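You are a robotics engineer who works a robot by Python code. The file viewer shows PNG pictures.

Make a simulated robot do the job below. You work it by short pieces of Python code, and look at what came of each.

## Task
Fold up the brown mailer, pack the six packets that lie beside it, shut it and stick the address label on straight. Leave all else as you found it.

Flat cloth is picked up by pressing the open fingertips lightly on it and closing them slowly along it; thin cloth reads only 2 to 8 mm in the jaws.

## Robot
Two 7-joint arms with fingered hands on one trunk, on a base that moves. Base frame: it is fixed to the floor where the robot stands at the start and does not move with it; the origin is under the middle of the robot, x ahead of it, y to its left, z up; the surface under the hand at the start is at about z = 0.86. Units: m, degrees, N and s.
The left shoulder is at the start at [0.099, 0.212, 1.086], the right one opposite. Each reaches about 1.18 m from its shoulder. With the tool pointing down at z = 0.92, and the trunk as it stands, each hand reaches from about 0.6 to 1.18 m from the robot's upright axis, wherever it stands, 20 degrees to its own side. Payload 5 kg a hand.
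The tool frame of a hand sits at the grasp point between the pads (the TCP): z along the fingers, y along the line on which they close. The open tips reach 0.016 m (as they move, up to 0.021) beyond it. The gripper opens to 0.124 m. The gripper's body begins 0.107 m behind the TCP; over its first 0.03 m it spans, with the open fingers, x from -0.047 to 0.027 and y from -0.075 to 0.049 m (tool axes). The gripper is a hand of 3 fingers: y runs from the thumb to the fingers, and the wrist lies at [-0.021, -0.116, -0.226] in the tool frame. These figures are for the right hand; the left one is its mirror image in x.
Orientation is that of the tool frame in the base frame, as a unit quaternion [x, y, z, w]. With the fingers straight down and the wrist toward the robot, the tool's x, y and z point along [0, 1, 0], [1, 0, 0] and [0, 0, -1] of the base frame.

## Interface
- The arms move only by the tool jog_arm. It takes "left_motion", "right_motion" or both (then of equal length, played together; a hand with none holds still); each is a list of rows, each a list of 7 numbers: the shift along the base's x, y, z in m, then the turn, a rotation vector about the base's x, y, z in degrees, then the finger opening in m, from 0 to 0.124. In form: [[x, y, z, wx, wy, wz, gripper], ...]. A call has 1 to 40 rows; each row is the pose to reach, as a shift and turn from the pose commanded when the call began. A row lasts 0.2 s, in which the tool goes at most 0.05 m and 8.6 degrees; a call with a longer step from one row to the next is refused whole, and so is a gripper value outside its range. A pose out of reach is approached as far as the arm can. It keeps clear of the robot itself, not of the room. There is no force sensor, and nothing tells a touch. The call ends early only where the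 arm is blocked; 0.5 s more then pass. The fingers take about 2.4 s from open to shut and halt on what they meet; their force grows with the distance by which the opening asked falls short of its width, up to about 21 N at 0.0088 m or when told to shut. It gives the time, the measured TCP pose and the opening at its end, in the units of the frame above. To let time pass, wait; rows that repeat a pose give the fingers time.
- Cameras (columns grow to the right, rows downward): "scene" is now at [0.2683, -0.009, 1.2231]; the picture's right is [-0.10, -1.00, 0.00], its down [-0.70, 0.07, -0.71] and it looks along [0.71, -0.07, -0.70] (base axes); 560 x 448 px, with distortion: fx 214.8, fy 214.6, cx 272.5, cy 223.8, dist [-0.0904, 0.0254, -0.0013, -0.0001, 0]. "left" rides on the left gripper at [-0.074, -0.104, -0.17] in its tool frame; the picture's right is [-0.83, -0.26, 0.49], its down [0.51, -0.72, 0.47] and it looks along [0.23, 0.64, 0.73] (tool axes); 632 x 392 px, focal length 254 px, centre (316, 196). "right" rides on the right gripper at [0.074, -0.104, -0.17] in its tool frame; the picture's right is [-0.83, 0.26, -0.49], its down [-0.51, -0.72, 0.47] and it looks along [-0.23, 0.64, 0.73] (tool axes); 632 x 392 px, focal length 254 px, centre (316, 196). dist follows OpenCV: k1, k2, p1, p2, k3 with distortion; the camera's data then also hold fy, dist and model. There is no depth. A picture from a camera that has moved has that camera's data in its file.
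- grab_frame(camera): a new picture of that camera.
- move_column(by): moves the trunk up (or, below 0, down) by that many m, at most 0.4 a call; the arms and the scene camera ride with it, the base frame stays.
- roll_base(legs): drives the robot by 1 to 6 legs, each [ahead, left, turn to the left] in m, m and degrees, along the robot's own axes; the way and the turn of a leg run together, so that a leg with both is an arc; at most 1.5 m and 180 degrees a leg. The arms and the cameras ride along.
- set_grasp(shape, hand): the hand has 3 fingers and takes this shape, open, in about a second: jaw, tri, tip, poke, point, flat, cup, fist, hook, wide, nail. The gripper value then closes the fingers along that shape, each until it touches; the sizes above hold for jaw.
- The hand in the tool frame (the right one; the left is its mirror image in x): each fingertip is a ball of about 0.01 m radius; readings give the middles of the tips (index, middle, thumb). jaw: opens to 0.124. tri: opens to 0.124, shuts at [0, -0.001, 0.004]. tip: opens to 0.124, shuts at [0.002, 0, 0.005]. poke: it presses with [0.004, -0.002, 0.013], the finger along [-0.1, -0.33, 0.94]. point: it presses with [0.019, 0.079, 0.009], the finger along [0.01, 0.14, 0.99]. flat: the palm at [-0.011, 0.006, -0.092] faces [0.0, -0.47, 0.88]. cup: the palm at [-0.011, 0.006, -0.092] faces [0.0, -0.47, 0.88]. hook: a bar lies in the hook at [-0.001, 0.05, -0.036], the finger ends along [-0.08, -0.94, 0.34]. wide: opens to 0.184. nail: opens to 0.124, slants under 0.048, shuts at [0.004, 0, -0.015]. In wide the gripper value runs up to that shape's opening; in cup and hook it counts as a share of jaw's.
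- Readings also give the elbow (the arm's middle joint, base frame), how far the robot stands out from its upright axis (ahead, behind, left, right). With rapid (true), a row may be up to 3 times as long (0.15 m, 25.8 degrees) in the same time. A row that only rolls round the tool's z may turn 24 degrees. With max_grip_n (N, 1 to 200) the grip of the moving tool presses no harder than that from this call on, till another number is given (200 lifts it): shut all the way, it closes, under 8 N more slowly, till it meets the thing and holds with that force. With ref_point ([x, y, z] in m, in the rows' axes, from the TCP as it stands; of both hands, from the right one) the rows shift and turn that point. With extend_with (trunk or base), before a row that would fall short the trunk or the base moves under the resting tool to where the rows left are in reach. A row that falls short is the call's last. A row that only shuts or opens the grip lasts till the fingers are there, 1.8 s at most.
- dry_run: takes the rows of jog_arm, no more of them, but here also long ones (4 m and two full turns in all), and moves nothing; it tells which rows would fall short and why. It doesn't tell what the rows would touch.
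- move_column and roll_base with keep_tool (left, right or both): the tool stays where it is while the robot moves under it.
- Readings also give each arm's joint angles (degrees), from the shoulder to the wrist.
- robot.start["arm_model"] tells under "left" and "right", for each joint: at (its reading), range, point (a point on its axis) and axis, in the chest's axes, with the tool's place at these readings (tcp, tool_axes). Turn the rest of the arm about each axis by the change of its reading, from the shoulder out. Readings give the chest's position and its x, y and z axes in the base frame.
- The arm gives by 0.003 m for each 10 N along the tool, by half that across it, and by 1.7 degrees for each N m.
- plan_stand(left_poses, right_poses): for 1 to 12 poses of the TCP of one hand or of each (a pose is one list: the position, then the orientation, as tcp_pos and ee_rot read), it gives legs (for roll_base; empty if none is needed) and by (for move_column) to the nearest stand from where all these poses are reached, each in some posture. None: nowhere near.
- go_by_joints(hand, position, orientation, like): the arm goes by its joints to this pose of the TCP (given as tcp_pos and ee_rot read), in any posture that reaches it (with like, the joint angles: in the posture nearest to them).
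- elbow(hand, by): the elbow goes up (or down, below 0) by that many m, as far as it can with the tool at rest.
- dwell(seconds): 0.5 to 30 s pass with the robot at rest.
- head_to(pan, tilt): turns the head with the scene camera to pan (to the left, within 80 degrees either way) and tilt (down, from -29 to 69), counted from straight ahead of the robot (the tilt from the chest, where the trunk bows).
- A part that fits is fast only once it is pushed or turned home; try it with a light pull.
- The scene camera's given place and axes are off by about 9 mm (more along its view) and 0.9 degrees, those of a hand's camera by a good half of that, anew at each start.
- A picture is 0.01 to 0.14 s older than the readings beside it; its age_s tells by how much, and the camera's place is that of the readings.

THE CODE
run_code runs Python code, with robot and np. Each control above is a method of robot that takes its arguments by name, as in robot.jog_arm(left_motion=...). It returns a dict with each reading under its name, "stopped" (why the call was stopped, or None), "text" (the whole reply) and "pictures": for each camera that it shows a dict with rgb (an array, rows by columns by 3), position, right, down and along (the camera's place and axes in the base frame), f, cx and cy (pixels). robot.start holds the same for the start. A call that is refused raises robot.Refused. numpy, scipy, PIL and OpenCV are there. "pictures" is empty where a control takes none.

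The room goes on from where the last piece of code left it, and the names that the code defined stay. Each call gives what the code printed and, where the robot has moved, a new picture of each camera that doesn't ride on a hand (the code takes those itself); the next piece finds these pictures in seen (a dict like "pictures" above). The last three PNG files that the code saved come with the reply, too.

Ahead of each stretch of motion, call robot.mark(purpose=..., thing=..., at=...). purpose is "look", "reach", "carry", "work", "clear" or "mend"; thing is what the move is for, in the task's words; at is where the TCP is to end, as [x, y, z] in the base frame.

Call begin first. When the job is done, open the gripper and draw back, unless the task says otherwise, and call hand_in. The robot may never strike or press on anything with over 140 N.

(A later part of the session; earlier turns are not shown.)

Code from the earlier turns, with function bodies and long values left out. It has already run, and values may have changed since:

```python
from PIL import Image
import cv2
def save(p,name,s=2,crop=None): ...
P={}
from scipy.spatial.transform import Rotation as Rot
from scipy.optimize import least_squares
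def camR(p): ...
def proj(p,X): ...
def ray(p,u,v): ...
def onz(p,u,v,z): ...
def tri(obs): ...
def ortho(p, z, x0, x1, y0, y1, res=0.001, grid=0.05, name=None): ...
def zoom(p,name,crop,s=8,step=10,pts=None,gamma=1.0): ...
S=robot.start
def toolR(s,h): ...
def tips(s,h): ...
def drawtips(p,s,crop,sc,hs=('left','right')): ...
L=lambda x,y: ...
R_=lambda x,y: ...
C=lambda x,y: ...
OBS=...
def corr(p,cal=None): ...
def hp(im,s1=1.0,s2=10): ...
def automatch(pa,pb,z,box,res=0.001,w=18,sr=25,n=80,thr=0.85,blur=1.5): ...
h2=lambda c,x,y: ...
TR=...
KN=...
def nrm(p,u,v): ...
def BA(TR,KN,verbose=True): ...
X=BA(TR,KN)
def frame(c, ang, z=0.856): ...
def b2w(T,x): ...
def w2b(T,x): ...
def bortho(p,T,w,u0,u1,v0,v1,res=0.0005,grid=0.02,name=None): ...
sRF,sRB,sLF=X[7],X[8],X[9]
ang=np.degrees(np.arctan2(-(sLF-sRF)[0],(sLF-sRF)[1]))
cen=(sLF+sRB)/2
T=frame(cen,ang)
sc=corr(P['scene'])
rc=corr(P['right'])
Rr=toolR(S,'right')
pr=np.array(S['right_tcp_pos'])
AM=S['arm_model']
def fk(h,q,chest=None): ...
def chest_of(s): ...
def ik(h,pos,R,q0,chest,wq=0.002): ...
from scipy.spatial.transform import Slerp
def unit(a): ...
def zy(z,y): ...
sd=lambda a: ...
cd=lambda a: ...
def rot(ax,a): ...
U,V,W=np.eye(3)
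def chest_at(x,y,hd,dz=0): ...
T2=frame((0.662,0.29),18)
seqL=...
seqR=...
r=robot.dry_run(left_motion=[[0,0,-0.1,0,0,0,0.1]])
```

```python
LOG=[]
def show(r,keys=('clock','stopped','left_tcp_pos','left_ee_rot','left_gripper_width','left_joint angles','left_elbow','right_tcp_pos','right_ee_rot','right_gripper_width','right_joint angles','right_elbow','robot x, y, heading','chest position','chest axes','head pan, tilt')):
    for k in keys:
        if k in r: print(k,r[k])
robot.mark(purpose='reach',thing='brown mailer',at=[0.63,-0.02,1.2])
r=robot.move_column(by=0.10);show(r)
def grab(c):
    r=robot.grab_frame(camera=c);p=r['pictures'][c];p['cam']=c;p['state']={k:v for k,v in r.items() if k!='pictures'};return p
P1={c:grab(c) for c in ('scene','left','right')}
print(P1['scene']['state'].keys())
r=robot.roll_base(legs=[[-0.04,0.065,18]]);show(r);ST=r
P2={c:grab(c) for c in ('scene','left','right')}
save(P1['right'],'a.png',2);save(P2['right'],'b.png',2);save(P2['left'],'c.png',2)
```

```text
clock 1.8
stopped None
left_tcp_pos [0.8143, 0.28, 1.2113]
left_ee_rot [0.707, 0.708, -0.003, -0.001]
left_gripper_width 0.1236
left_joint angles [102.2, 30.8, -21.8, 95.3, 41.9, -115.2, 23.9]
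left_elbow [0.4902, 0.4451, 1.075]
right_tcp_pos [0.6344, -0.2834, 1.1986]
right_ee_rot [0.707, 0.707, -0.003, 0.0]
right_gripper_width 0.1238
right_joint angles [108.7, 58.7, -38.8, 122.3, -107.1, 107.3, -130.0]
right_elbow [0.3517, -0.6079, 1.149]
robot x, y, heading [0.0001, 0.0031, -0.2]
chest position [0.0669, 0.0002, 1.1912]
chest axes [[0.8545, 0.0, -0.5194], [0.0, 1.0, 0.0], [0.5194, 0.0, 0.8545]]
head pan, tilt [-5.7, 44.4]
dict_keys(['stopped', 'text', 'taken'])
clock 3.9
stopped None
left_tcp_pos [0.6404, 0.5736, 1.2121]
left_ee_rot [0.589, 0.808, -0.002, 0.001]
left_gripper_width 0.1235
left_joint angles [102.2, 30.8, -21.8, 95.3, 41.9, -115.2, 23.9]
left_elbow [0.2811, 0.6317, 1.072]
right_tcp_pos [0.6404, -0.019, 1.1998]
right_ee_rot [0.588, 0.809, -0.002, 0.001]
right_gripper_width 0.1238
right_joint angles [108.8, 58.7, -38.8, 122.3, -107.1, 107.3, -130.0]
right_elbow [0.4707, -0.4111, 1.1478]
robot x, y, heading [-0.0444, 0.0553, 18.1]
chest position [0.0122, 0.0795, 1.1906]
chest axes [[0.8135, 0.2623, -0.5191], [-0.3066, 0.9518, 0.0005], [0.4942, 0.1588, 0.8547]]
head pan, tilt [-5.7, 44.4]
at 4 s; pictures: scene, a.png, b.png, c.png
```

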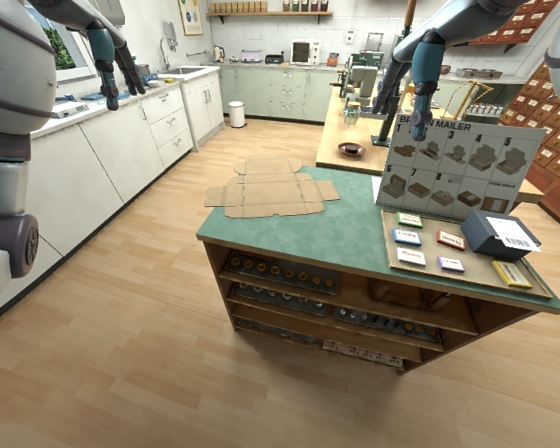

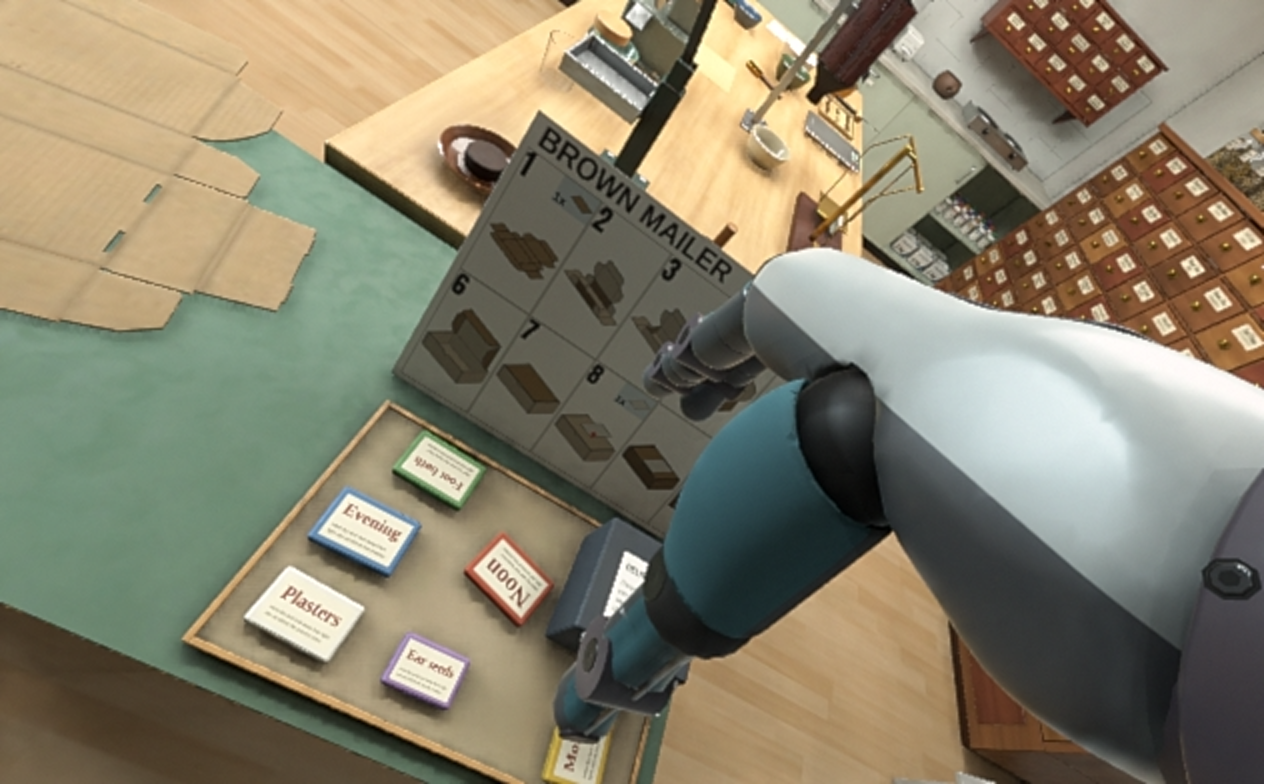

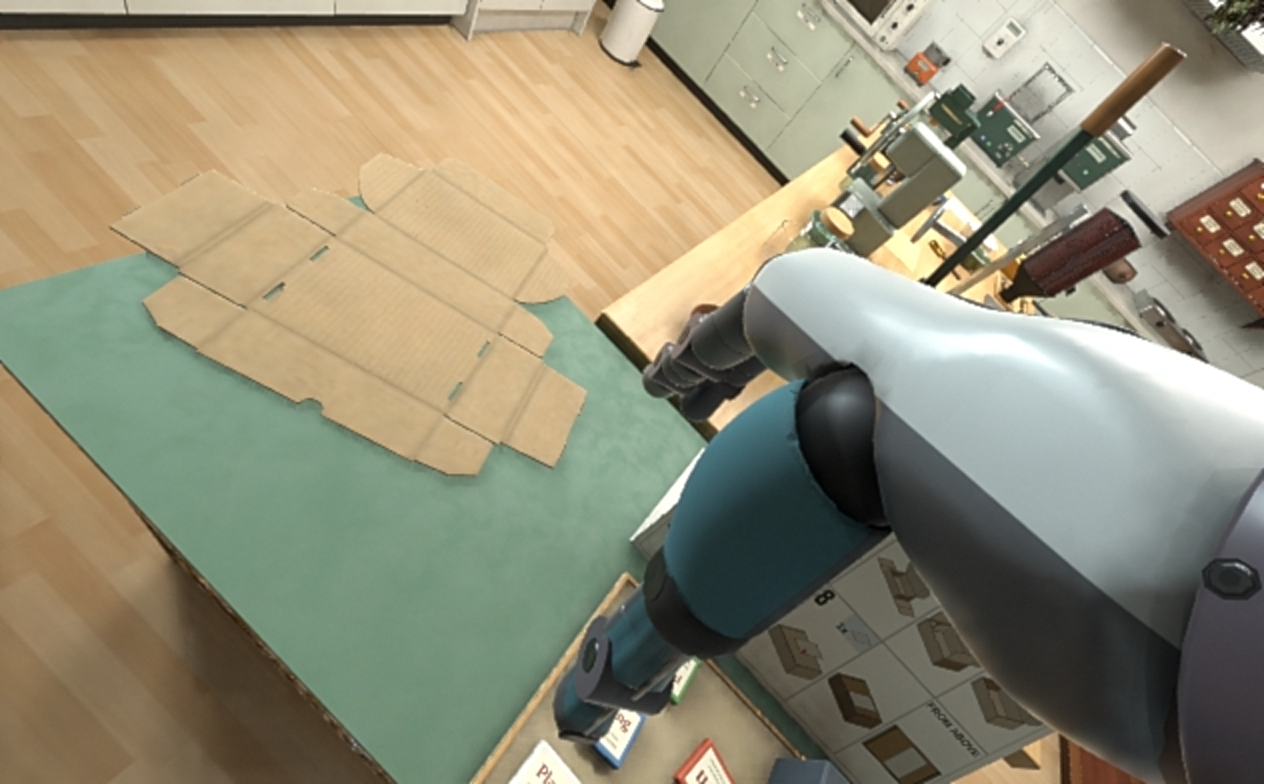

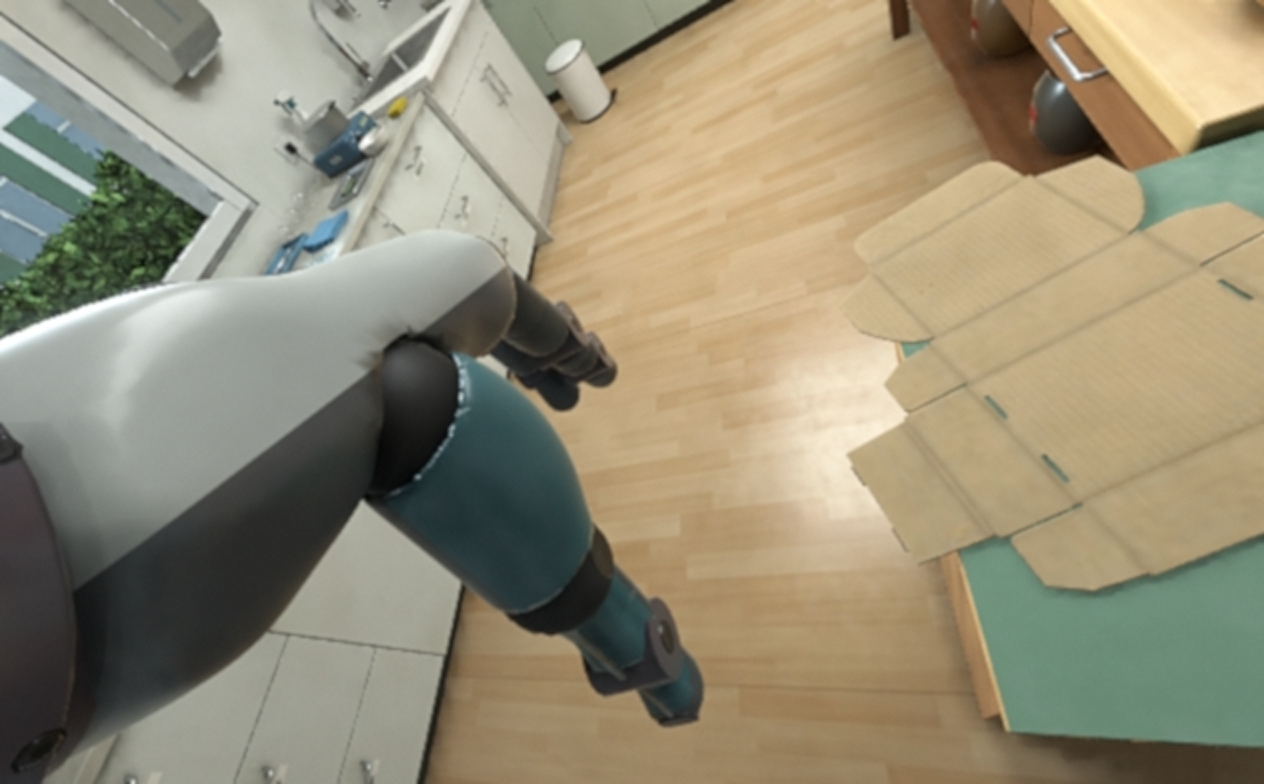

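```python
views=[P['left'],P['right'],P['scene'],P1['left'],P1['right'],P1['scene'],P2['left'],P2['right'],P2['scene']]
import itertools
TR=list(OBS.values())+TR[len(OBS):len(OBS)+7]
for a,b in itertools.combinations(views,2):
    m=automatch(corr(a),corr(b),0.859,(0.55,1.04,-0.1,0.44),sr=10,w=14,n=30,thr=0.9)
    TR+=[[(p['raw'],u,v) for p,u,v in t] for t in m]
print(len(TR))
for c in ('left','right'): pass
X=BA(TR,KN)
for k,x in zip(OBS,X): print(k,x.round(4))
Xs=X[20:];ok=(np.abs(Xs[:,2]-0.859)<0.012)
A=np.c_[Xs[ok,0]-0.8,Xs[ok,1]-0.25,np.ones(ok.sum())];co=np.linalg.lstsq(A,Xs[ok,2],rcond=None)[0];print(co,np.std(A@co-Xs[ok,2]))
a=np.hstack([bortho(P2['left'],T,0.0035,-0.27,0.27,-0.3,0.34,0.0008),bortho(P2['right'],T,0.0035,-0.27,0.27,-0.3,0.34,0.0008)]);Image.fromarray(a).save('a.png')
zoom(P2['right'],'b.png',(370,260,540,392),7)
zoom(P2['scene'],'c.png',(375,105,560,295),6);
```

```text
590
left [ 2.5 -2.8 -4.9] [-0.06  0.32  0.41]
right [ 1.3 -3.9 -2.6] [-0.34  0.14 -0.59]
scene [ 2.4  3.6 -6.8] [-0.39  0.21  0.31]
median px 0.08 known [[1.5, 3.0], [1.2, 3.8], [-0.8, -0.6], [1.4, 0.4], [0.6, 0.3], [2.0, -2.4], [-0.8, 0.2], [-1.4, -0.3], [-0.4, 0.2], [1.0, 0.1], [0.3, -0.1], [-0.5, -1.8]]
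RinB [0.9463 0.0533 0.8594]
RinF [0.8295 0.0164 0.8609]
RoutF [0.8022 0.0786 0.8602]
FRe1 [0.7582 0.0691 0.8607]
FRe2 [0.7374 0.0885 0.8615]
FwR [0.7217 0.1232 0.8614]
notchR [0.6922 0.2119 0.8603]
sRF [0.8109 0.1552 0.8616]
sRB [0.8791 0.1771 0.8609]
sLF [0.7474 0.3502 0.8636]
BRe0 [0.9354 0.127  0.8592]
BRe1 [0.9719 0.138  0.8602]
lidR [1.0876 0.1921 0.8568]
[-0.00345696  0.00194338  0.86126394] 0.002137947533551264
at 4 s; pictures: a.png, b.png, c.png
```

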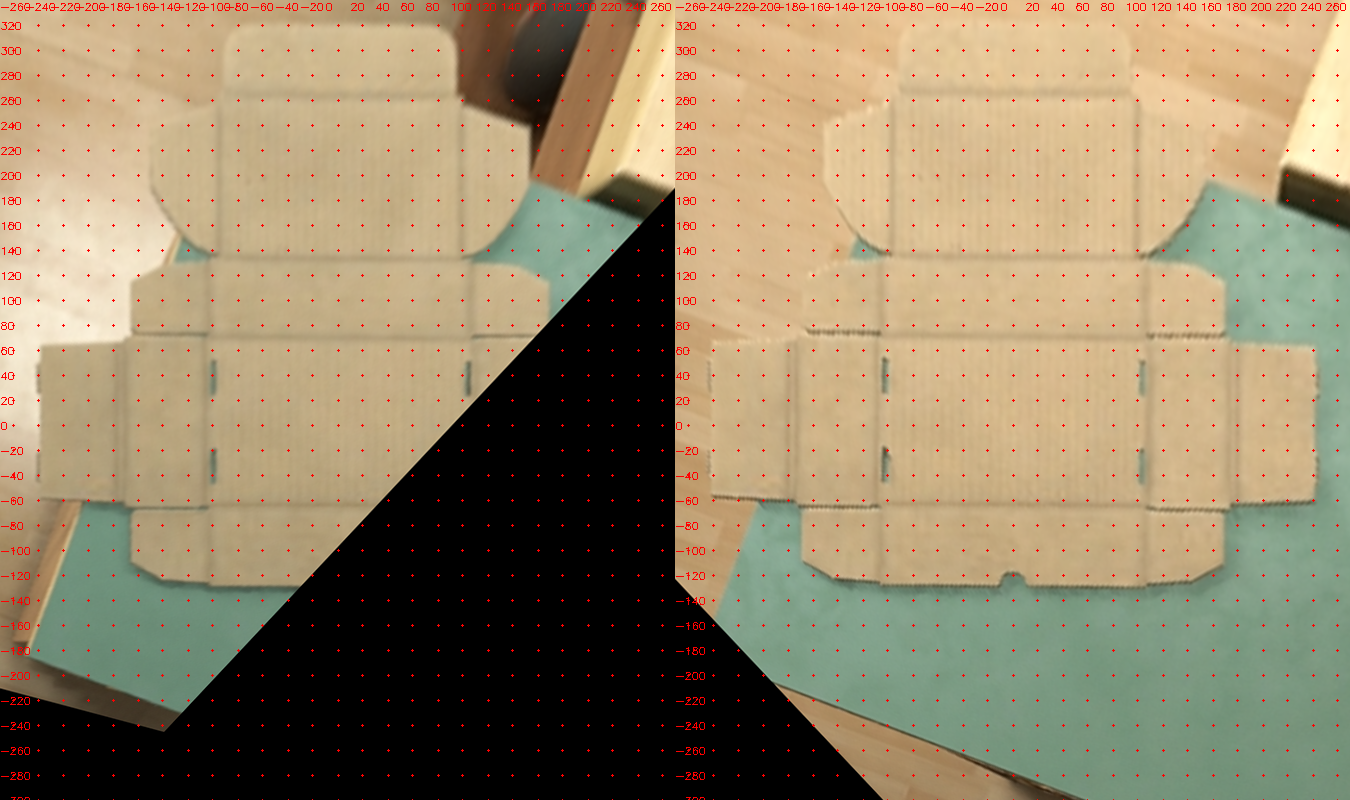

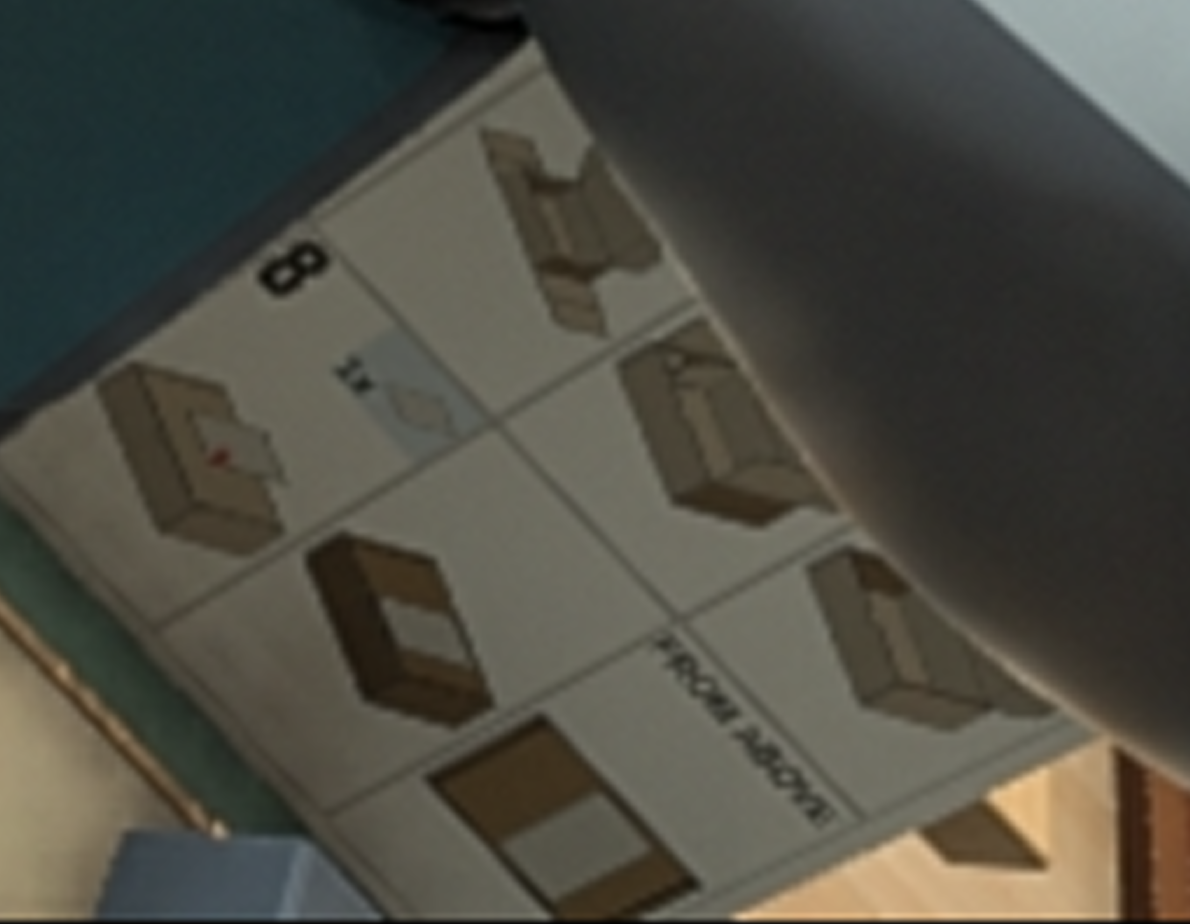

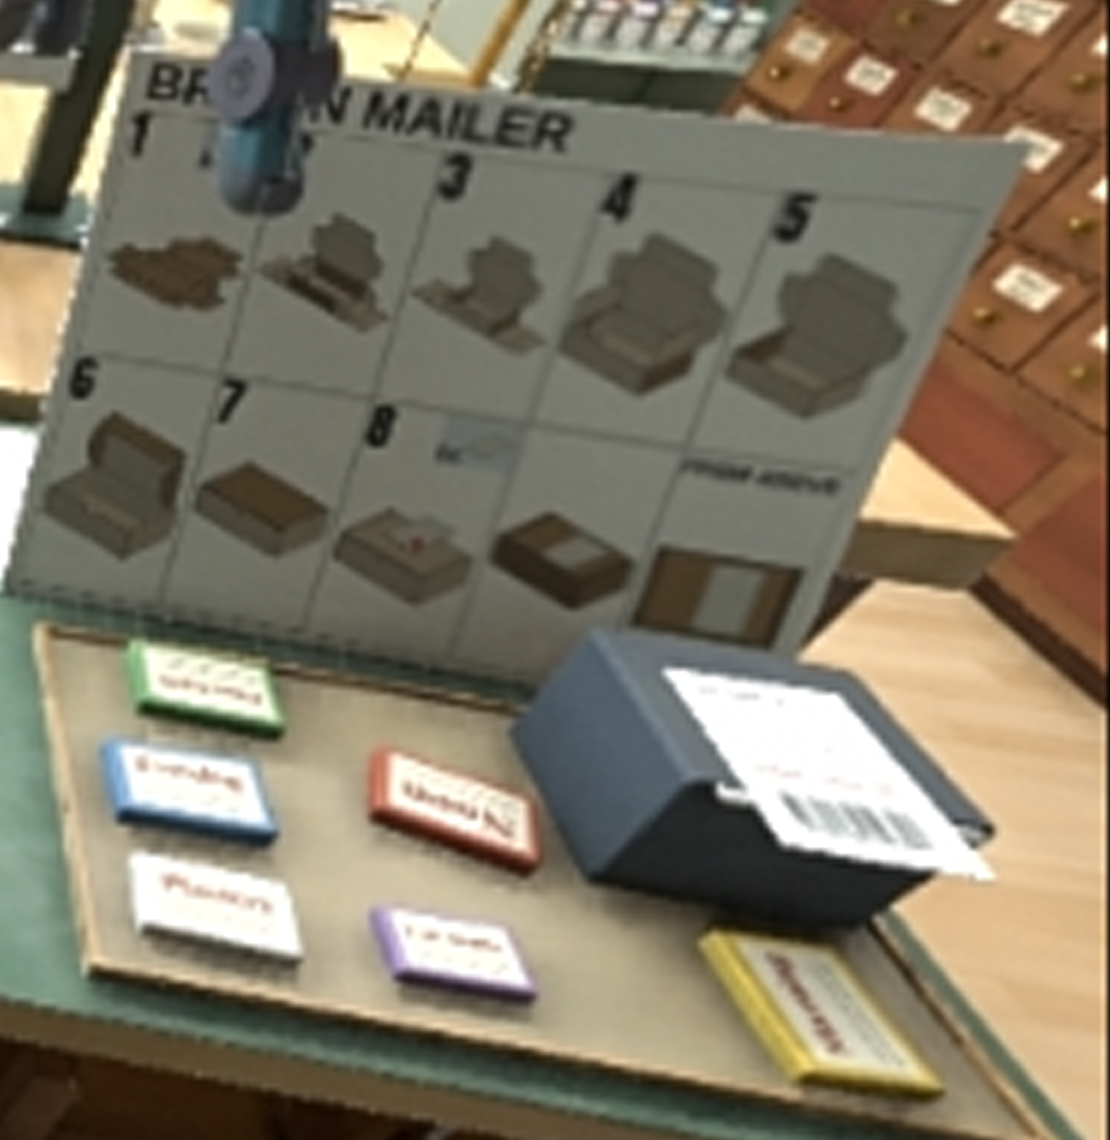

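```python
ZT=0.8595
T=frame((0.8152,0.2636),17.7,ZT)
def quat(R): return Rot.from_matrix(R).as_quat().round(5).tolist()
Rhold=zy([0,sd(35),-cd(35)],-U)
q0=np.array(ST['left_joint angles'])*1.0
ch=chest_of(ST)
pos=b2w(T,(0.04,-0.10,0.17));R=T[:3,:3]@Rhold
for q0 in ([90,40,-30,100,70,-80,-20],[95,55,-45,100,80,-70,-30]):
    q,ep,er=ik('right',pos,R,np.array(q0,float),ch);print(q.round(),ep,er,fk('right',q,ch)[2][[3,5]].round(2))
    q2,ep,er=ik('right',b2w(T,(0.02,-0.04,0.02)),R,q,ch);print(q2.round(),ep,er,fk('right',q2,ch)[2][[3,5]].round(2))
robot.mark(purpose='reach',thing='brown mailer',at=pos.round(3).tolist())
try:
    r=robot.go_by_joints(hand='right',position=pos.round(4).tolist(),orientation=quat(R),like=q.round(1).tolist());ST=r;show(r);print(r['text'][:300])
except robot.Refused as e: print('refused',e)
P3={c:grab(c) for c in ('scene','right')}
save(P3['right'],'a.png',2)
```

```text
[ 87.  39. -37. 109.  72. -76. -50.] 1.2864849226140223e-06 0.000545747201604111 [[ 0.5  -0.28  0.99]
 [ 0.66  0.05  1.23]]
[ 79.  34. -41.  98.  66. -64. -60.] 1.4518704505130444e-06 0.00022697695951381396 [[ 0.48 -0.26  0.93]
 [ 0.71  0.09  1.08]]
[ 95.  46. -50. 109.  77. -66. -47.] 5.524226303867273e-07 0.00028568514596999964 [[ 0.51 -0.32  1.05]
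 [ 0.66  0.05  1.23]]
[ 87.  40. -55.  98.  71. -55. -56.] 1.4095186198587482e-06 0.00021757237274862707 [[ 0.5  -0.29  0.98]
 [ 0.71  0.09  1.08]]
clock 10.1
stopped None
left_tcp_pos [0.64, 0.5741, 1.2122]
left_ee_rot [0.589, 0.808, -0.002, 0.001]
left_gripper_width 0.1235
left_joint angles [102.2, 30.8, -21.8, 95.3, 41.9, -115.2, 23.9]
left_elbow [0.2815, 0.6309, 1.0752]
right_tcp_pos [0.7319, 0.1966, 1.029]
right_ee_rot [-0.148, 0.942, 0.048, 0.298]
right_gripper_width 0.1238
right_joint angles [94.3, 45.0, -48.5, 109.1, 76.6, -66.5, -47.8]
right_elbow [0.5059, -0.3221, 1.038]
robot x, y, heading [-0.0444, 0.0553, 18.1]
chest position [0.0124, 0.0783, 1.1905]
chest axes [[0.8139, 0.2622, -0.5185], [-0.3066, 0.9518, 0.0], [0.4935, 0.159, 0.8551]]
head pan, tilt [-5.7, 44.4]
clock: 10.1
left_tcp_pos: [0.64, 0.5741, 1.2122]
left_ee_rot: [0.589, 0.808, -0.002, 0.001]
left_gripper_width: 0.1235
left_shape: jaw
left_fingertips: [[-0.009, 0.0707, 0.0043], [0.0164, 0.0703, 0.0045], [0.0003, -0.0718, 0.0021]]
left_joint angles: [102.2, 30.8, -21.8, 95.3, 41.9, -115.2, 23.9]
le
at 10 s; pictures: scene, a.png
```

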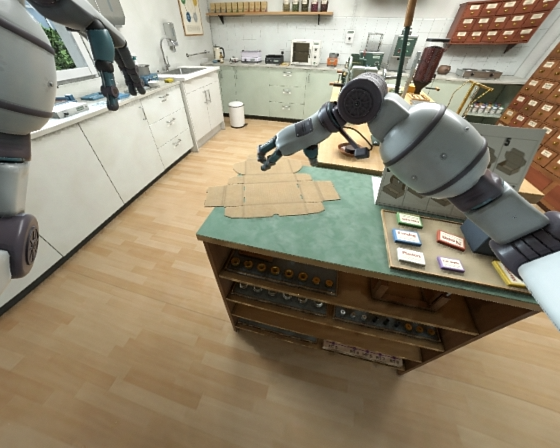

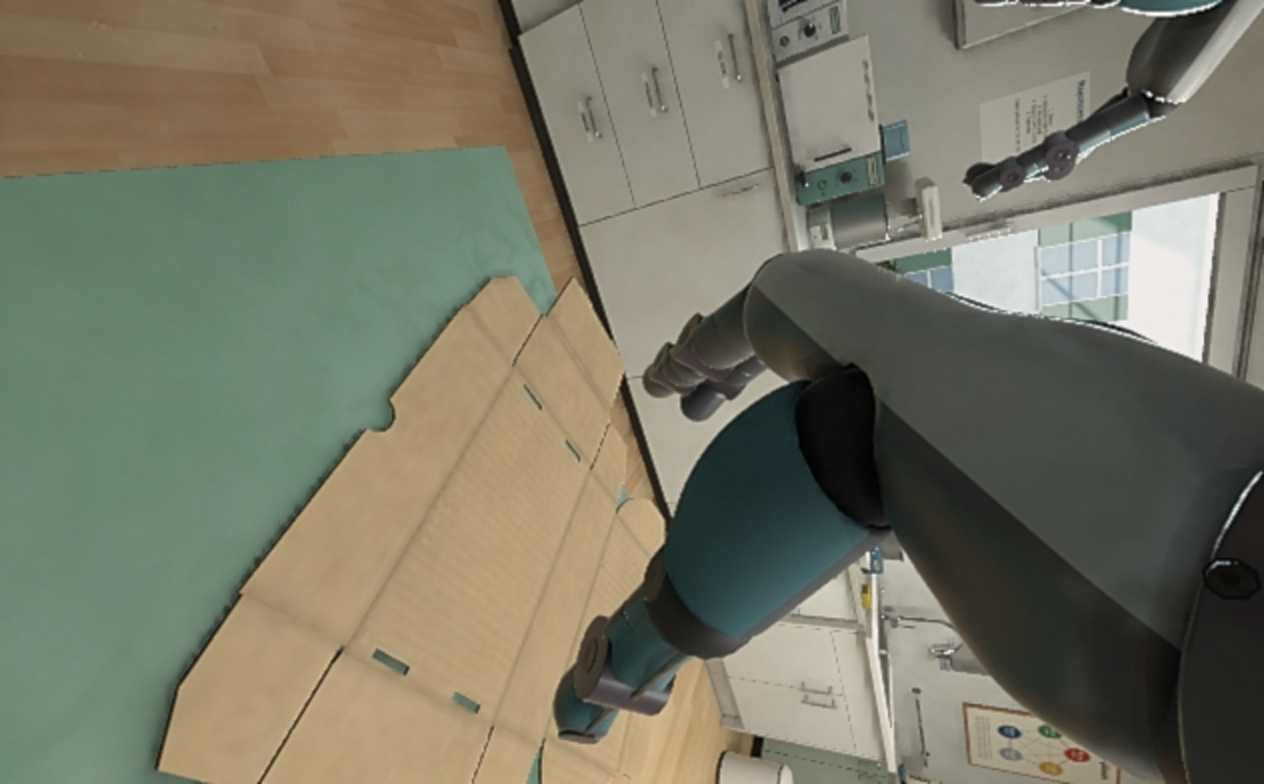

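```python
for b in views:
    m=automatch(corr(P3['right']),corr(b),0.861,(0.55,0.98,-0.1,0.5),sr=10,w=14,n=30,thr=0.88)
    TR+=[[(p['raw'],u,v) for p,u,v in t] for t in m]
print(len(TR));X=BA(TR,KN)
print({k:x.round(4).tolist() for k,x in zip(OBS,X)})
CMD={}
def sync(s,hs=('left','right')):
    for h in hs: CMD[h]=[np.array(s[h+'_tcp_pos'],float),toolR(s,h),min(0.124,float(s[h+'_gripper_width'])) if h not in CMD else CMD[h][2]]
sync(ST);CMD['left'][2]=CMD['right'][2]=0.124
def wp(T,p,R,g,v=0.035): return (b2w(T,p),T[:3,:3]@R,g,v)
def sample(h,wps,n=None,amax=7.5):
    # time-parametrised path through waypoints (pos,R,grip,step per row)
    ps=[CMD[h][0]]+[np.asarray(w[0],float) for w in wps];Rs=[CMD[h][1]]+[w[1] for w in wps];gs=[CMD[h][2]]+[w[2] for w in wps]
    ts=[0]
    for i,w in enumerate(wps):
        d=np.linalg.norm(ps[i+1]-ps[i]);a=np.degrees(Rot.from_matrix(Rs[i+1]@Rs[i].T).magnitude())
        ts.append(ts[-1]+max(d/w[3],a/amax,abs(gs[i+1]-gs[i])/0.011,1e-3))
    ts=np.array(ts);n0=int(np.ceil(ts[-1]-1e-6))
    if n is None: return max(n0,1)
    tt=np.linspace(0,ts[-1],n+1)[1:].clip(0,ts[-1])
    sl=Slerp(ts,Rot.from_matrix(np.array(Rs)))
    return [(np.array([np.interp(t,ts,np.array(ps)[:,k]) for k in range(3)]),sl(t).as_matrix(),float(np.interp(t,ts,gs))) for t in tt]
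def torows(h,poses):
    return [np.round(np.r_[p-CMD[h][0],np.degrees(Rot.from_matrix(R@CMD[h][1].T).as_rotvec()),g],5).tolist() for p,R,g in poses]
def move(left=None,right=None,dry=False,quiet=False,**kw):
    global ST
    W_={h:w for h,w in (('left',left),('right',right)) if w}
    n=max(sample(h,w) for h,w in W_.items());PS={h:sample(h,w,n) for h,w in W_.items()}
    if dry:
        k=max(1,int(np.ceil(n/40)));r=robot.dry_run(**{h+'_motion':torows(h,p[::-1][::k][::-1]) for h,p in PS.items()});print(n,'rows:',r['text']);return r
    for i in range(0,n,40):
        r=robot.jog_arm(**{h+'_motion':torows(h,p[i:i+40]) for h,p in PS.items()},**kw);ST=r
        for h,p in PS.items(): CMD[h]=list(p[min(i+40,n)-1])
        extra=[k for k in r if k not in S and k!='pictures']
        if r['stopped'] or extra:
            print('STOPPED',r['stopped'],{k:r[k] for k in extra})
            if r['stopped']: sync(r,list(PS));break
    if not quiet: state(list(W_))
    return r
def state(hs=('left','right')):
    for h in hs:
        p=np.array(ST[h+'_tcp_pos']);e=Rot.from_matrix(toolR(ST,h)@CMD[h][1].T).as_rotvec()
        print(h,'t',ST['clock'],'tcp(box)',(w2b(T,p)*1000).round(1),'err',((p-CMD[h][0])@T[:3,:3]*1000).round(1),np.degrees(e@T[:3,:3]).round(1),'w',ST[h+'_gripper_width'],'q',ST[h+'_joint angles'],'elb',ST[h+'_elbow'])
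        print('   tips(box)',(w2b(T,tips(ST,h))*1000).round(1).tolist(),'tool',ST[h+'_fingertips'])
T2=frame((0.662,0.29),17.7,ZT)
Rh=rot(V,2.5)@Rhold
print('tip heights',(np.array([[0.0085,0.055,0.005],[0,-0.055,0.003]])@Rh.T).round(4))
RL0=zy(U,cd(60)*V-sd(60)*W)
Lw=[wp(T2,(-0.24,0.15,0.12),RL0,0.06)]
Rw=[wp(T,(0.02,-0.045,0.03),Rh,0.09)]
move(Lw,Rw,dry=True);
```

```text
706
left [ 4.8 -3.1 -5.4] [0.07 0.16 0.32]
right [ 2.5 -1.9 -2.3] [-0.21  0.28 -0.6 ]
scene [ 3.9  2.8 -7.1] [-0.22  0.16  0.31]
median px 0.09 known [[-1.5, 2.7], [-1.7, 3.5], [-2.9, -1.1], [0.9, -2.1], [0.1, -2.1], [1.4, -4.1], [-2.3, -0.4], [-2.8, -1.1], [-1.7, -0.5], [-0.1, -0.3], [-0.9, -0.5], [-2.0, -1.9]]
{'RinB': [0.943, 0.051, 0.8592], 'RinF': [0.8266, 0.0143, 0.861], 'RoutF': [0.7995, 0.0763, 0.8602], 'FRe1': [0.7556, 0.0669, 0.8611], 'FRe2': [0.7348, 0.0862, 0.8619], 'FwR': [0.7193, 0.121, 0.8616], 'notchR': [0.69, 0.2094, 0.8608], 'sRF': [0.8082, 0.1527, 0.8617], 'sRB': [0.8762, 0.1746, 0.8609], 'sLF': [0.7452, 0.3473, 0.8639], 'BRe0': [0.9323, 0.1246, 0.8589], 'BRe1': [0.9686, 0.1355, 0.86], 'lidR': [1.0838, 0.1893, 0.8563]}
tip heights [[-0.0553 -0.0041 -0.0066]
 [ 0.0548  0.0017 -0.0049]]
14 rows: every row is in reach
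left fingertips at the last pose, as now bent (base frame): [[0.774, 0.573, 0.923], [0.754, 0.566, 0.91], [0.698, 0.551, 1.042]]
right fingertips at the last pose, as now bent (base frame): [[0.752, 0.296, 0.885], [0.772, 0.303, 0.898], [0.801, 0.161, 0.885]]
at 10 s; pictures: scene
```

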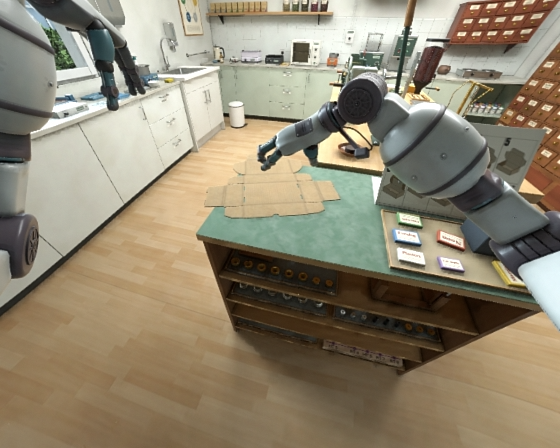

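```python
T=frame((0.8135,0.2622),17.7,ZT)
robot.mark(purpose='reach',thing='brown mailer',at=b2w(T,(0.02,-0.045,0.015)).round(3).tolist())
move(Lw,[wp(T,(0.02,-0.045,0.04),Rh,0.09),wp(T,(0.02,-0.045,0.022),Rh,0.09,0.01)])
P4={c:grab(c) for c in ('left','right')}
save(P4['right'],'a.png',2);save(P4['left'],'b.png',2)
```

```text
STOPPED None {"left joints allow a turn about the tool's z of": [140.0, -60.0], "right joints allow a turn about the tool's z of": [210.0, -190.0]}
left t 13.3 tcp(box) [-312.9   13.6  120.8] err [-0.3 -0.6  0.8] [ 0.  -0.3 -0.2] w 0.0604 q [77.0, 29.3, -9.5, 71.2, 84.1, -87.9, 84.9] elb [0.2041, 0.6045, 0.9106]
   tips(box) [[-307.4, 39.7, 90.9], [-307.9, 20.9, 78.8], [-309.6, -7.5, 156.7]] tool [[-0.0077, 0.039, 0.0052], [0.0147, 0.0401, 0.0047], [0.0003, -0.0416, 0.0036]]
right t 13.3 tcp(box) [ 20.3 -45.5  22.7] err [ 0.3 -0.5  0.7] [-0.3 -0.3 -0. ] w 0.0906 q [85.1, 40.5, -51.8, 99.1, 72.0, -55.1, -56.5] elb [0.4908, -0.2953, 0.9686]
   tips(box) [[-33.9, -49.0, 15.7], [-34.7, -29.8, 29.3], [75.9, -43.2, 18.0]] tool [[0.008, 0.0539, 0.0055], [-0.0155, 0.0552, 0.0053], [-0.0005, -0.0557, 0.0034]]
at 13 s; pictures: scene, a.png, b.png
```

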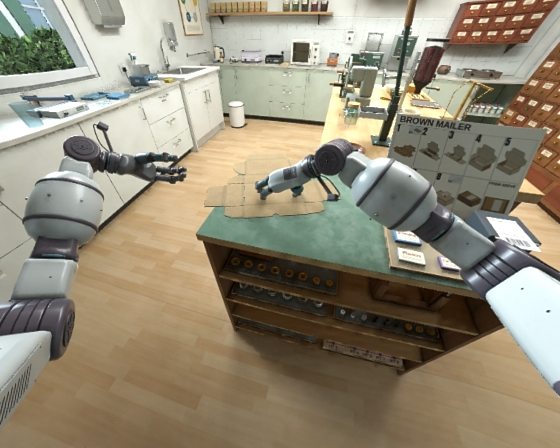

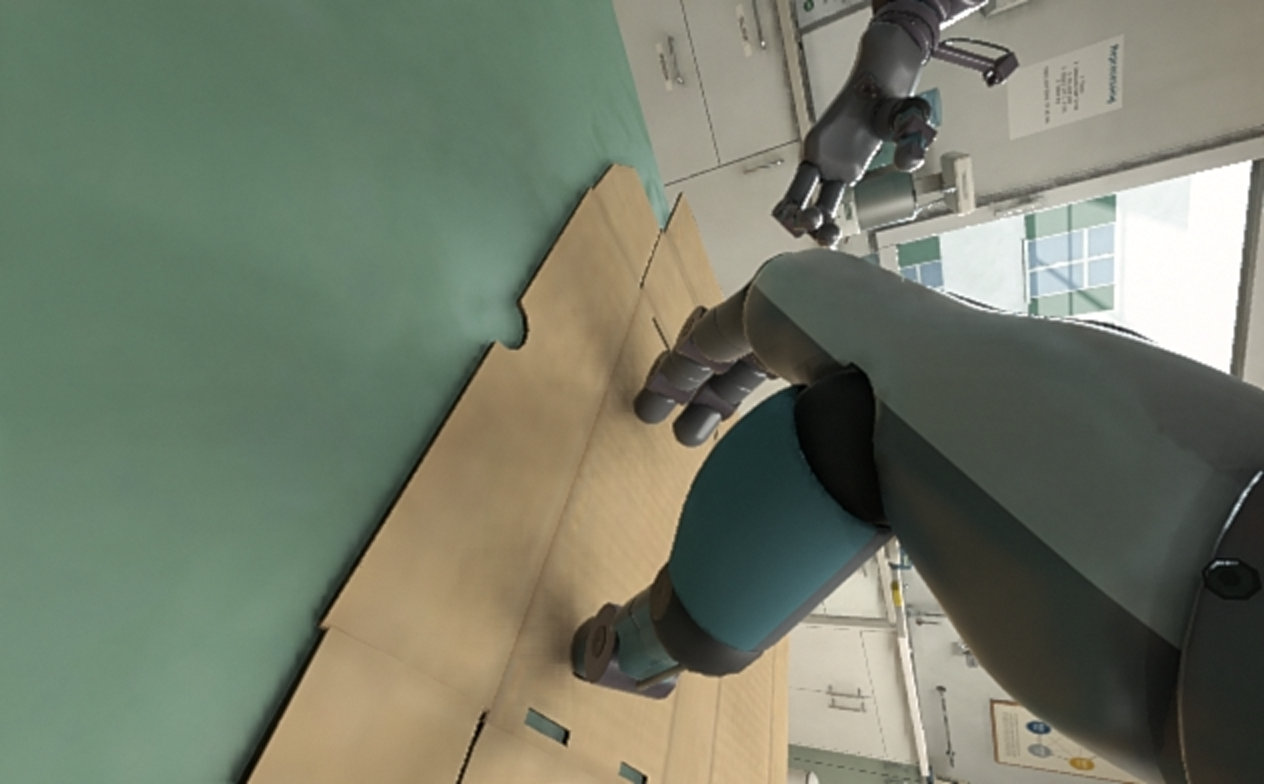

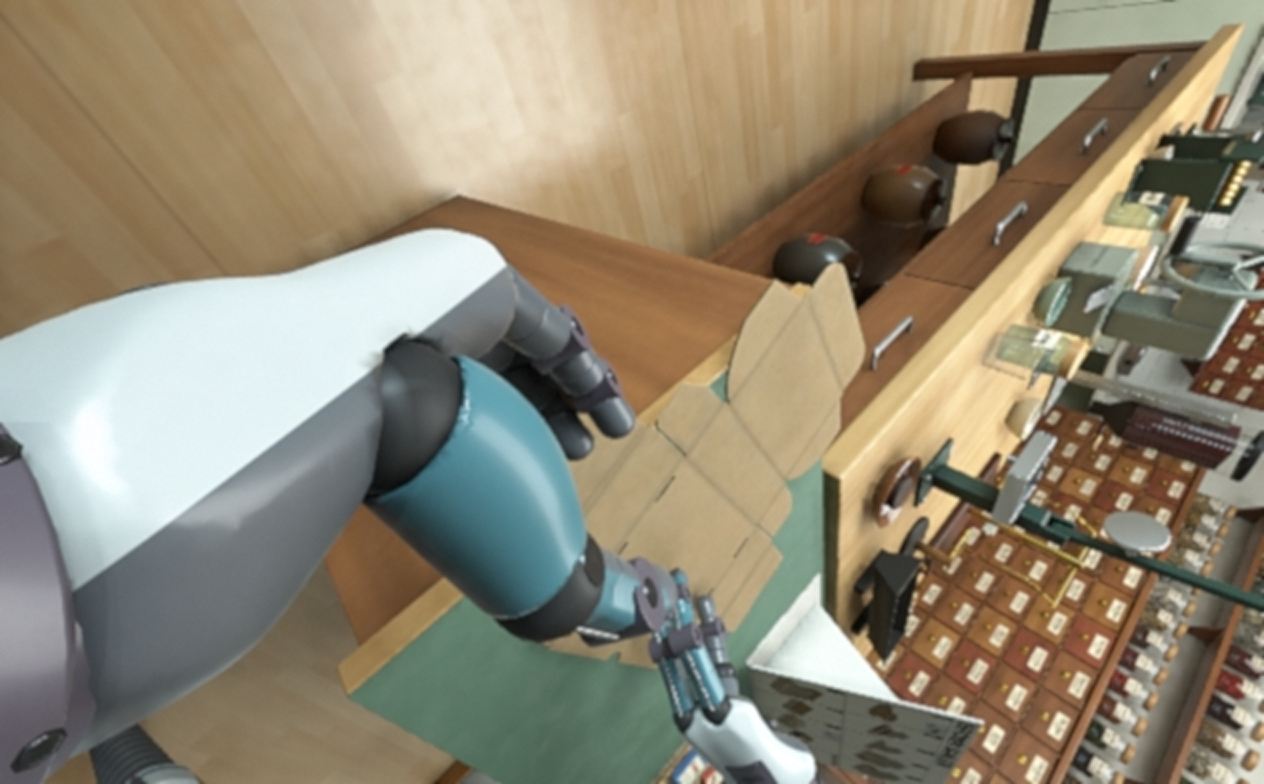

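```python
KNOWN=set(S)|{h+" joints allow a turn about the tool's z of" for h in('left','right')}
S0=S;S=dict(S);S.update({k:None for k in KNOWN if k not in S})
Rh=rot(V,3.5)@Rhold
robot.mark(purpose='work',thing='brown mailer',at=b2w(T,(0.02,-0.045,0.014)).round(3).tolist())
move(right=[wp(T,(0.02,-0.045,0.0135),Rh,0.09,0.004)]);
```

```text
right t 14.5 tcp(box) [ 20.7 -47.2  20.6] err [ 0.7 -2.2  7.1] [ 0.3 -0.3 -0.4] w 0.0898 q [84.3, 40.7, -51.5, 99.3, 71.9, -54.0, -56.7] elb [0.4886, -0.2982, 0.9672]
   tips(box) [[-33.6, -50.2, 14.5], [-34.0, -31.2, 28.3], [76.1, -44.5, 16.3]] tool [[0.008, 0.0539, 0.0055], [-0.0155, 0.0552, 0.0053], [-0.0018, -0.0555, 0.0028]]
at 14 s; pictures: scene
```

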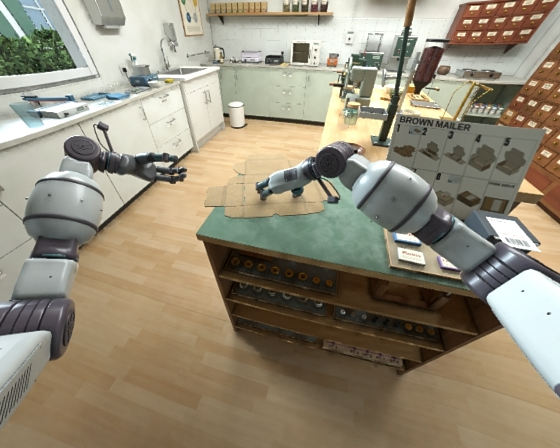

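```python
robot.mark(purpose='carry',thing='brown mailer',at=b2w(T2,(0.02,-0.045,0.018)).round(3).tolist())
Tm=frame(T[:2,3]+(T2-T)[:2,3]*0.25,17.7,ZT)
move(right=[wp(T,(0.02,-0.046,0.0175),Rh,0.09,0.004),wp(Tm,(0.02,-0.046,0.0175),Rh,0.09,0.015)])
p=grab('right');q=grab('scene')
a=np.hstack([bortho(p,Tm,0.003,-0.27,0.27,-0.3,0.34,0.0008),bortho(q,Tm,0.003,-0.27,0.27,-0.3,0.34,0.0008)]);Image.fromarray(a).save('a.png')
save(p,'b.png',2)
```

```text
right t 15.8 tcp(box) [  4.2 -79.5  19.7] err [2.4 0.4 2.2] [ 0.2 -0.3 -0.3] w 0.0867 q [82.7, 41.6, -51.7, 105.0, 68.2, -54.4, -51.4] elb [0.479, -0.3042, 0.9602]
   tips(box) [[-45.8, -82.5, 14.2], [-47.6, -64.1, 27.4], [55.7, -75.8, 15.3]] tool [[0.0074, 0.0496, 0.0049], [-0.0152, 0.0522, 0.0048], [-0.0024, -0.0516, 0.0036]]
at 16 s; pictures: scene, a.png, b.png
```

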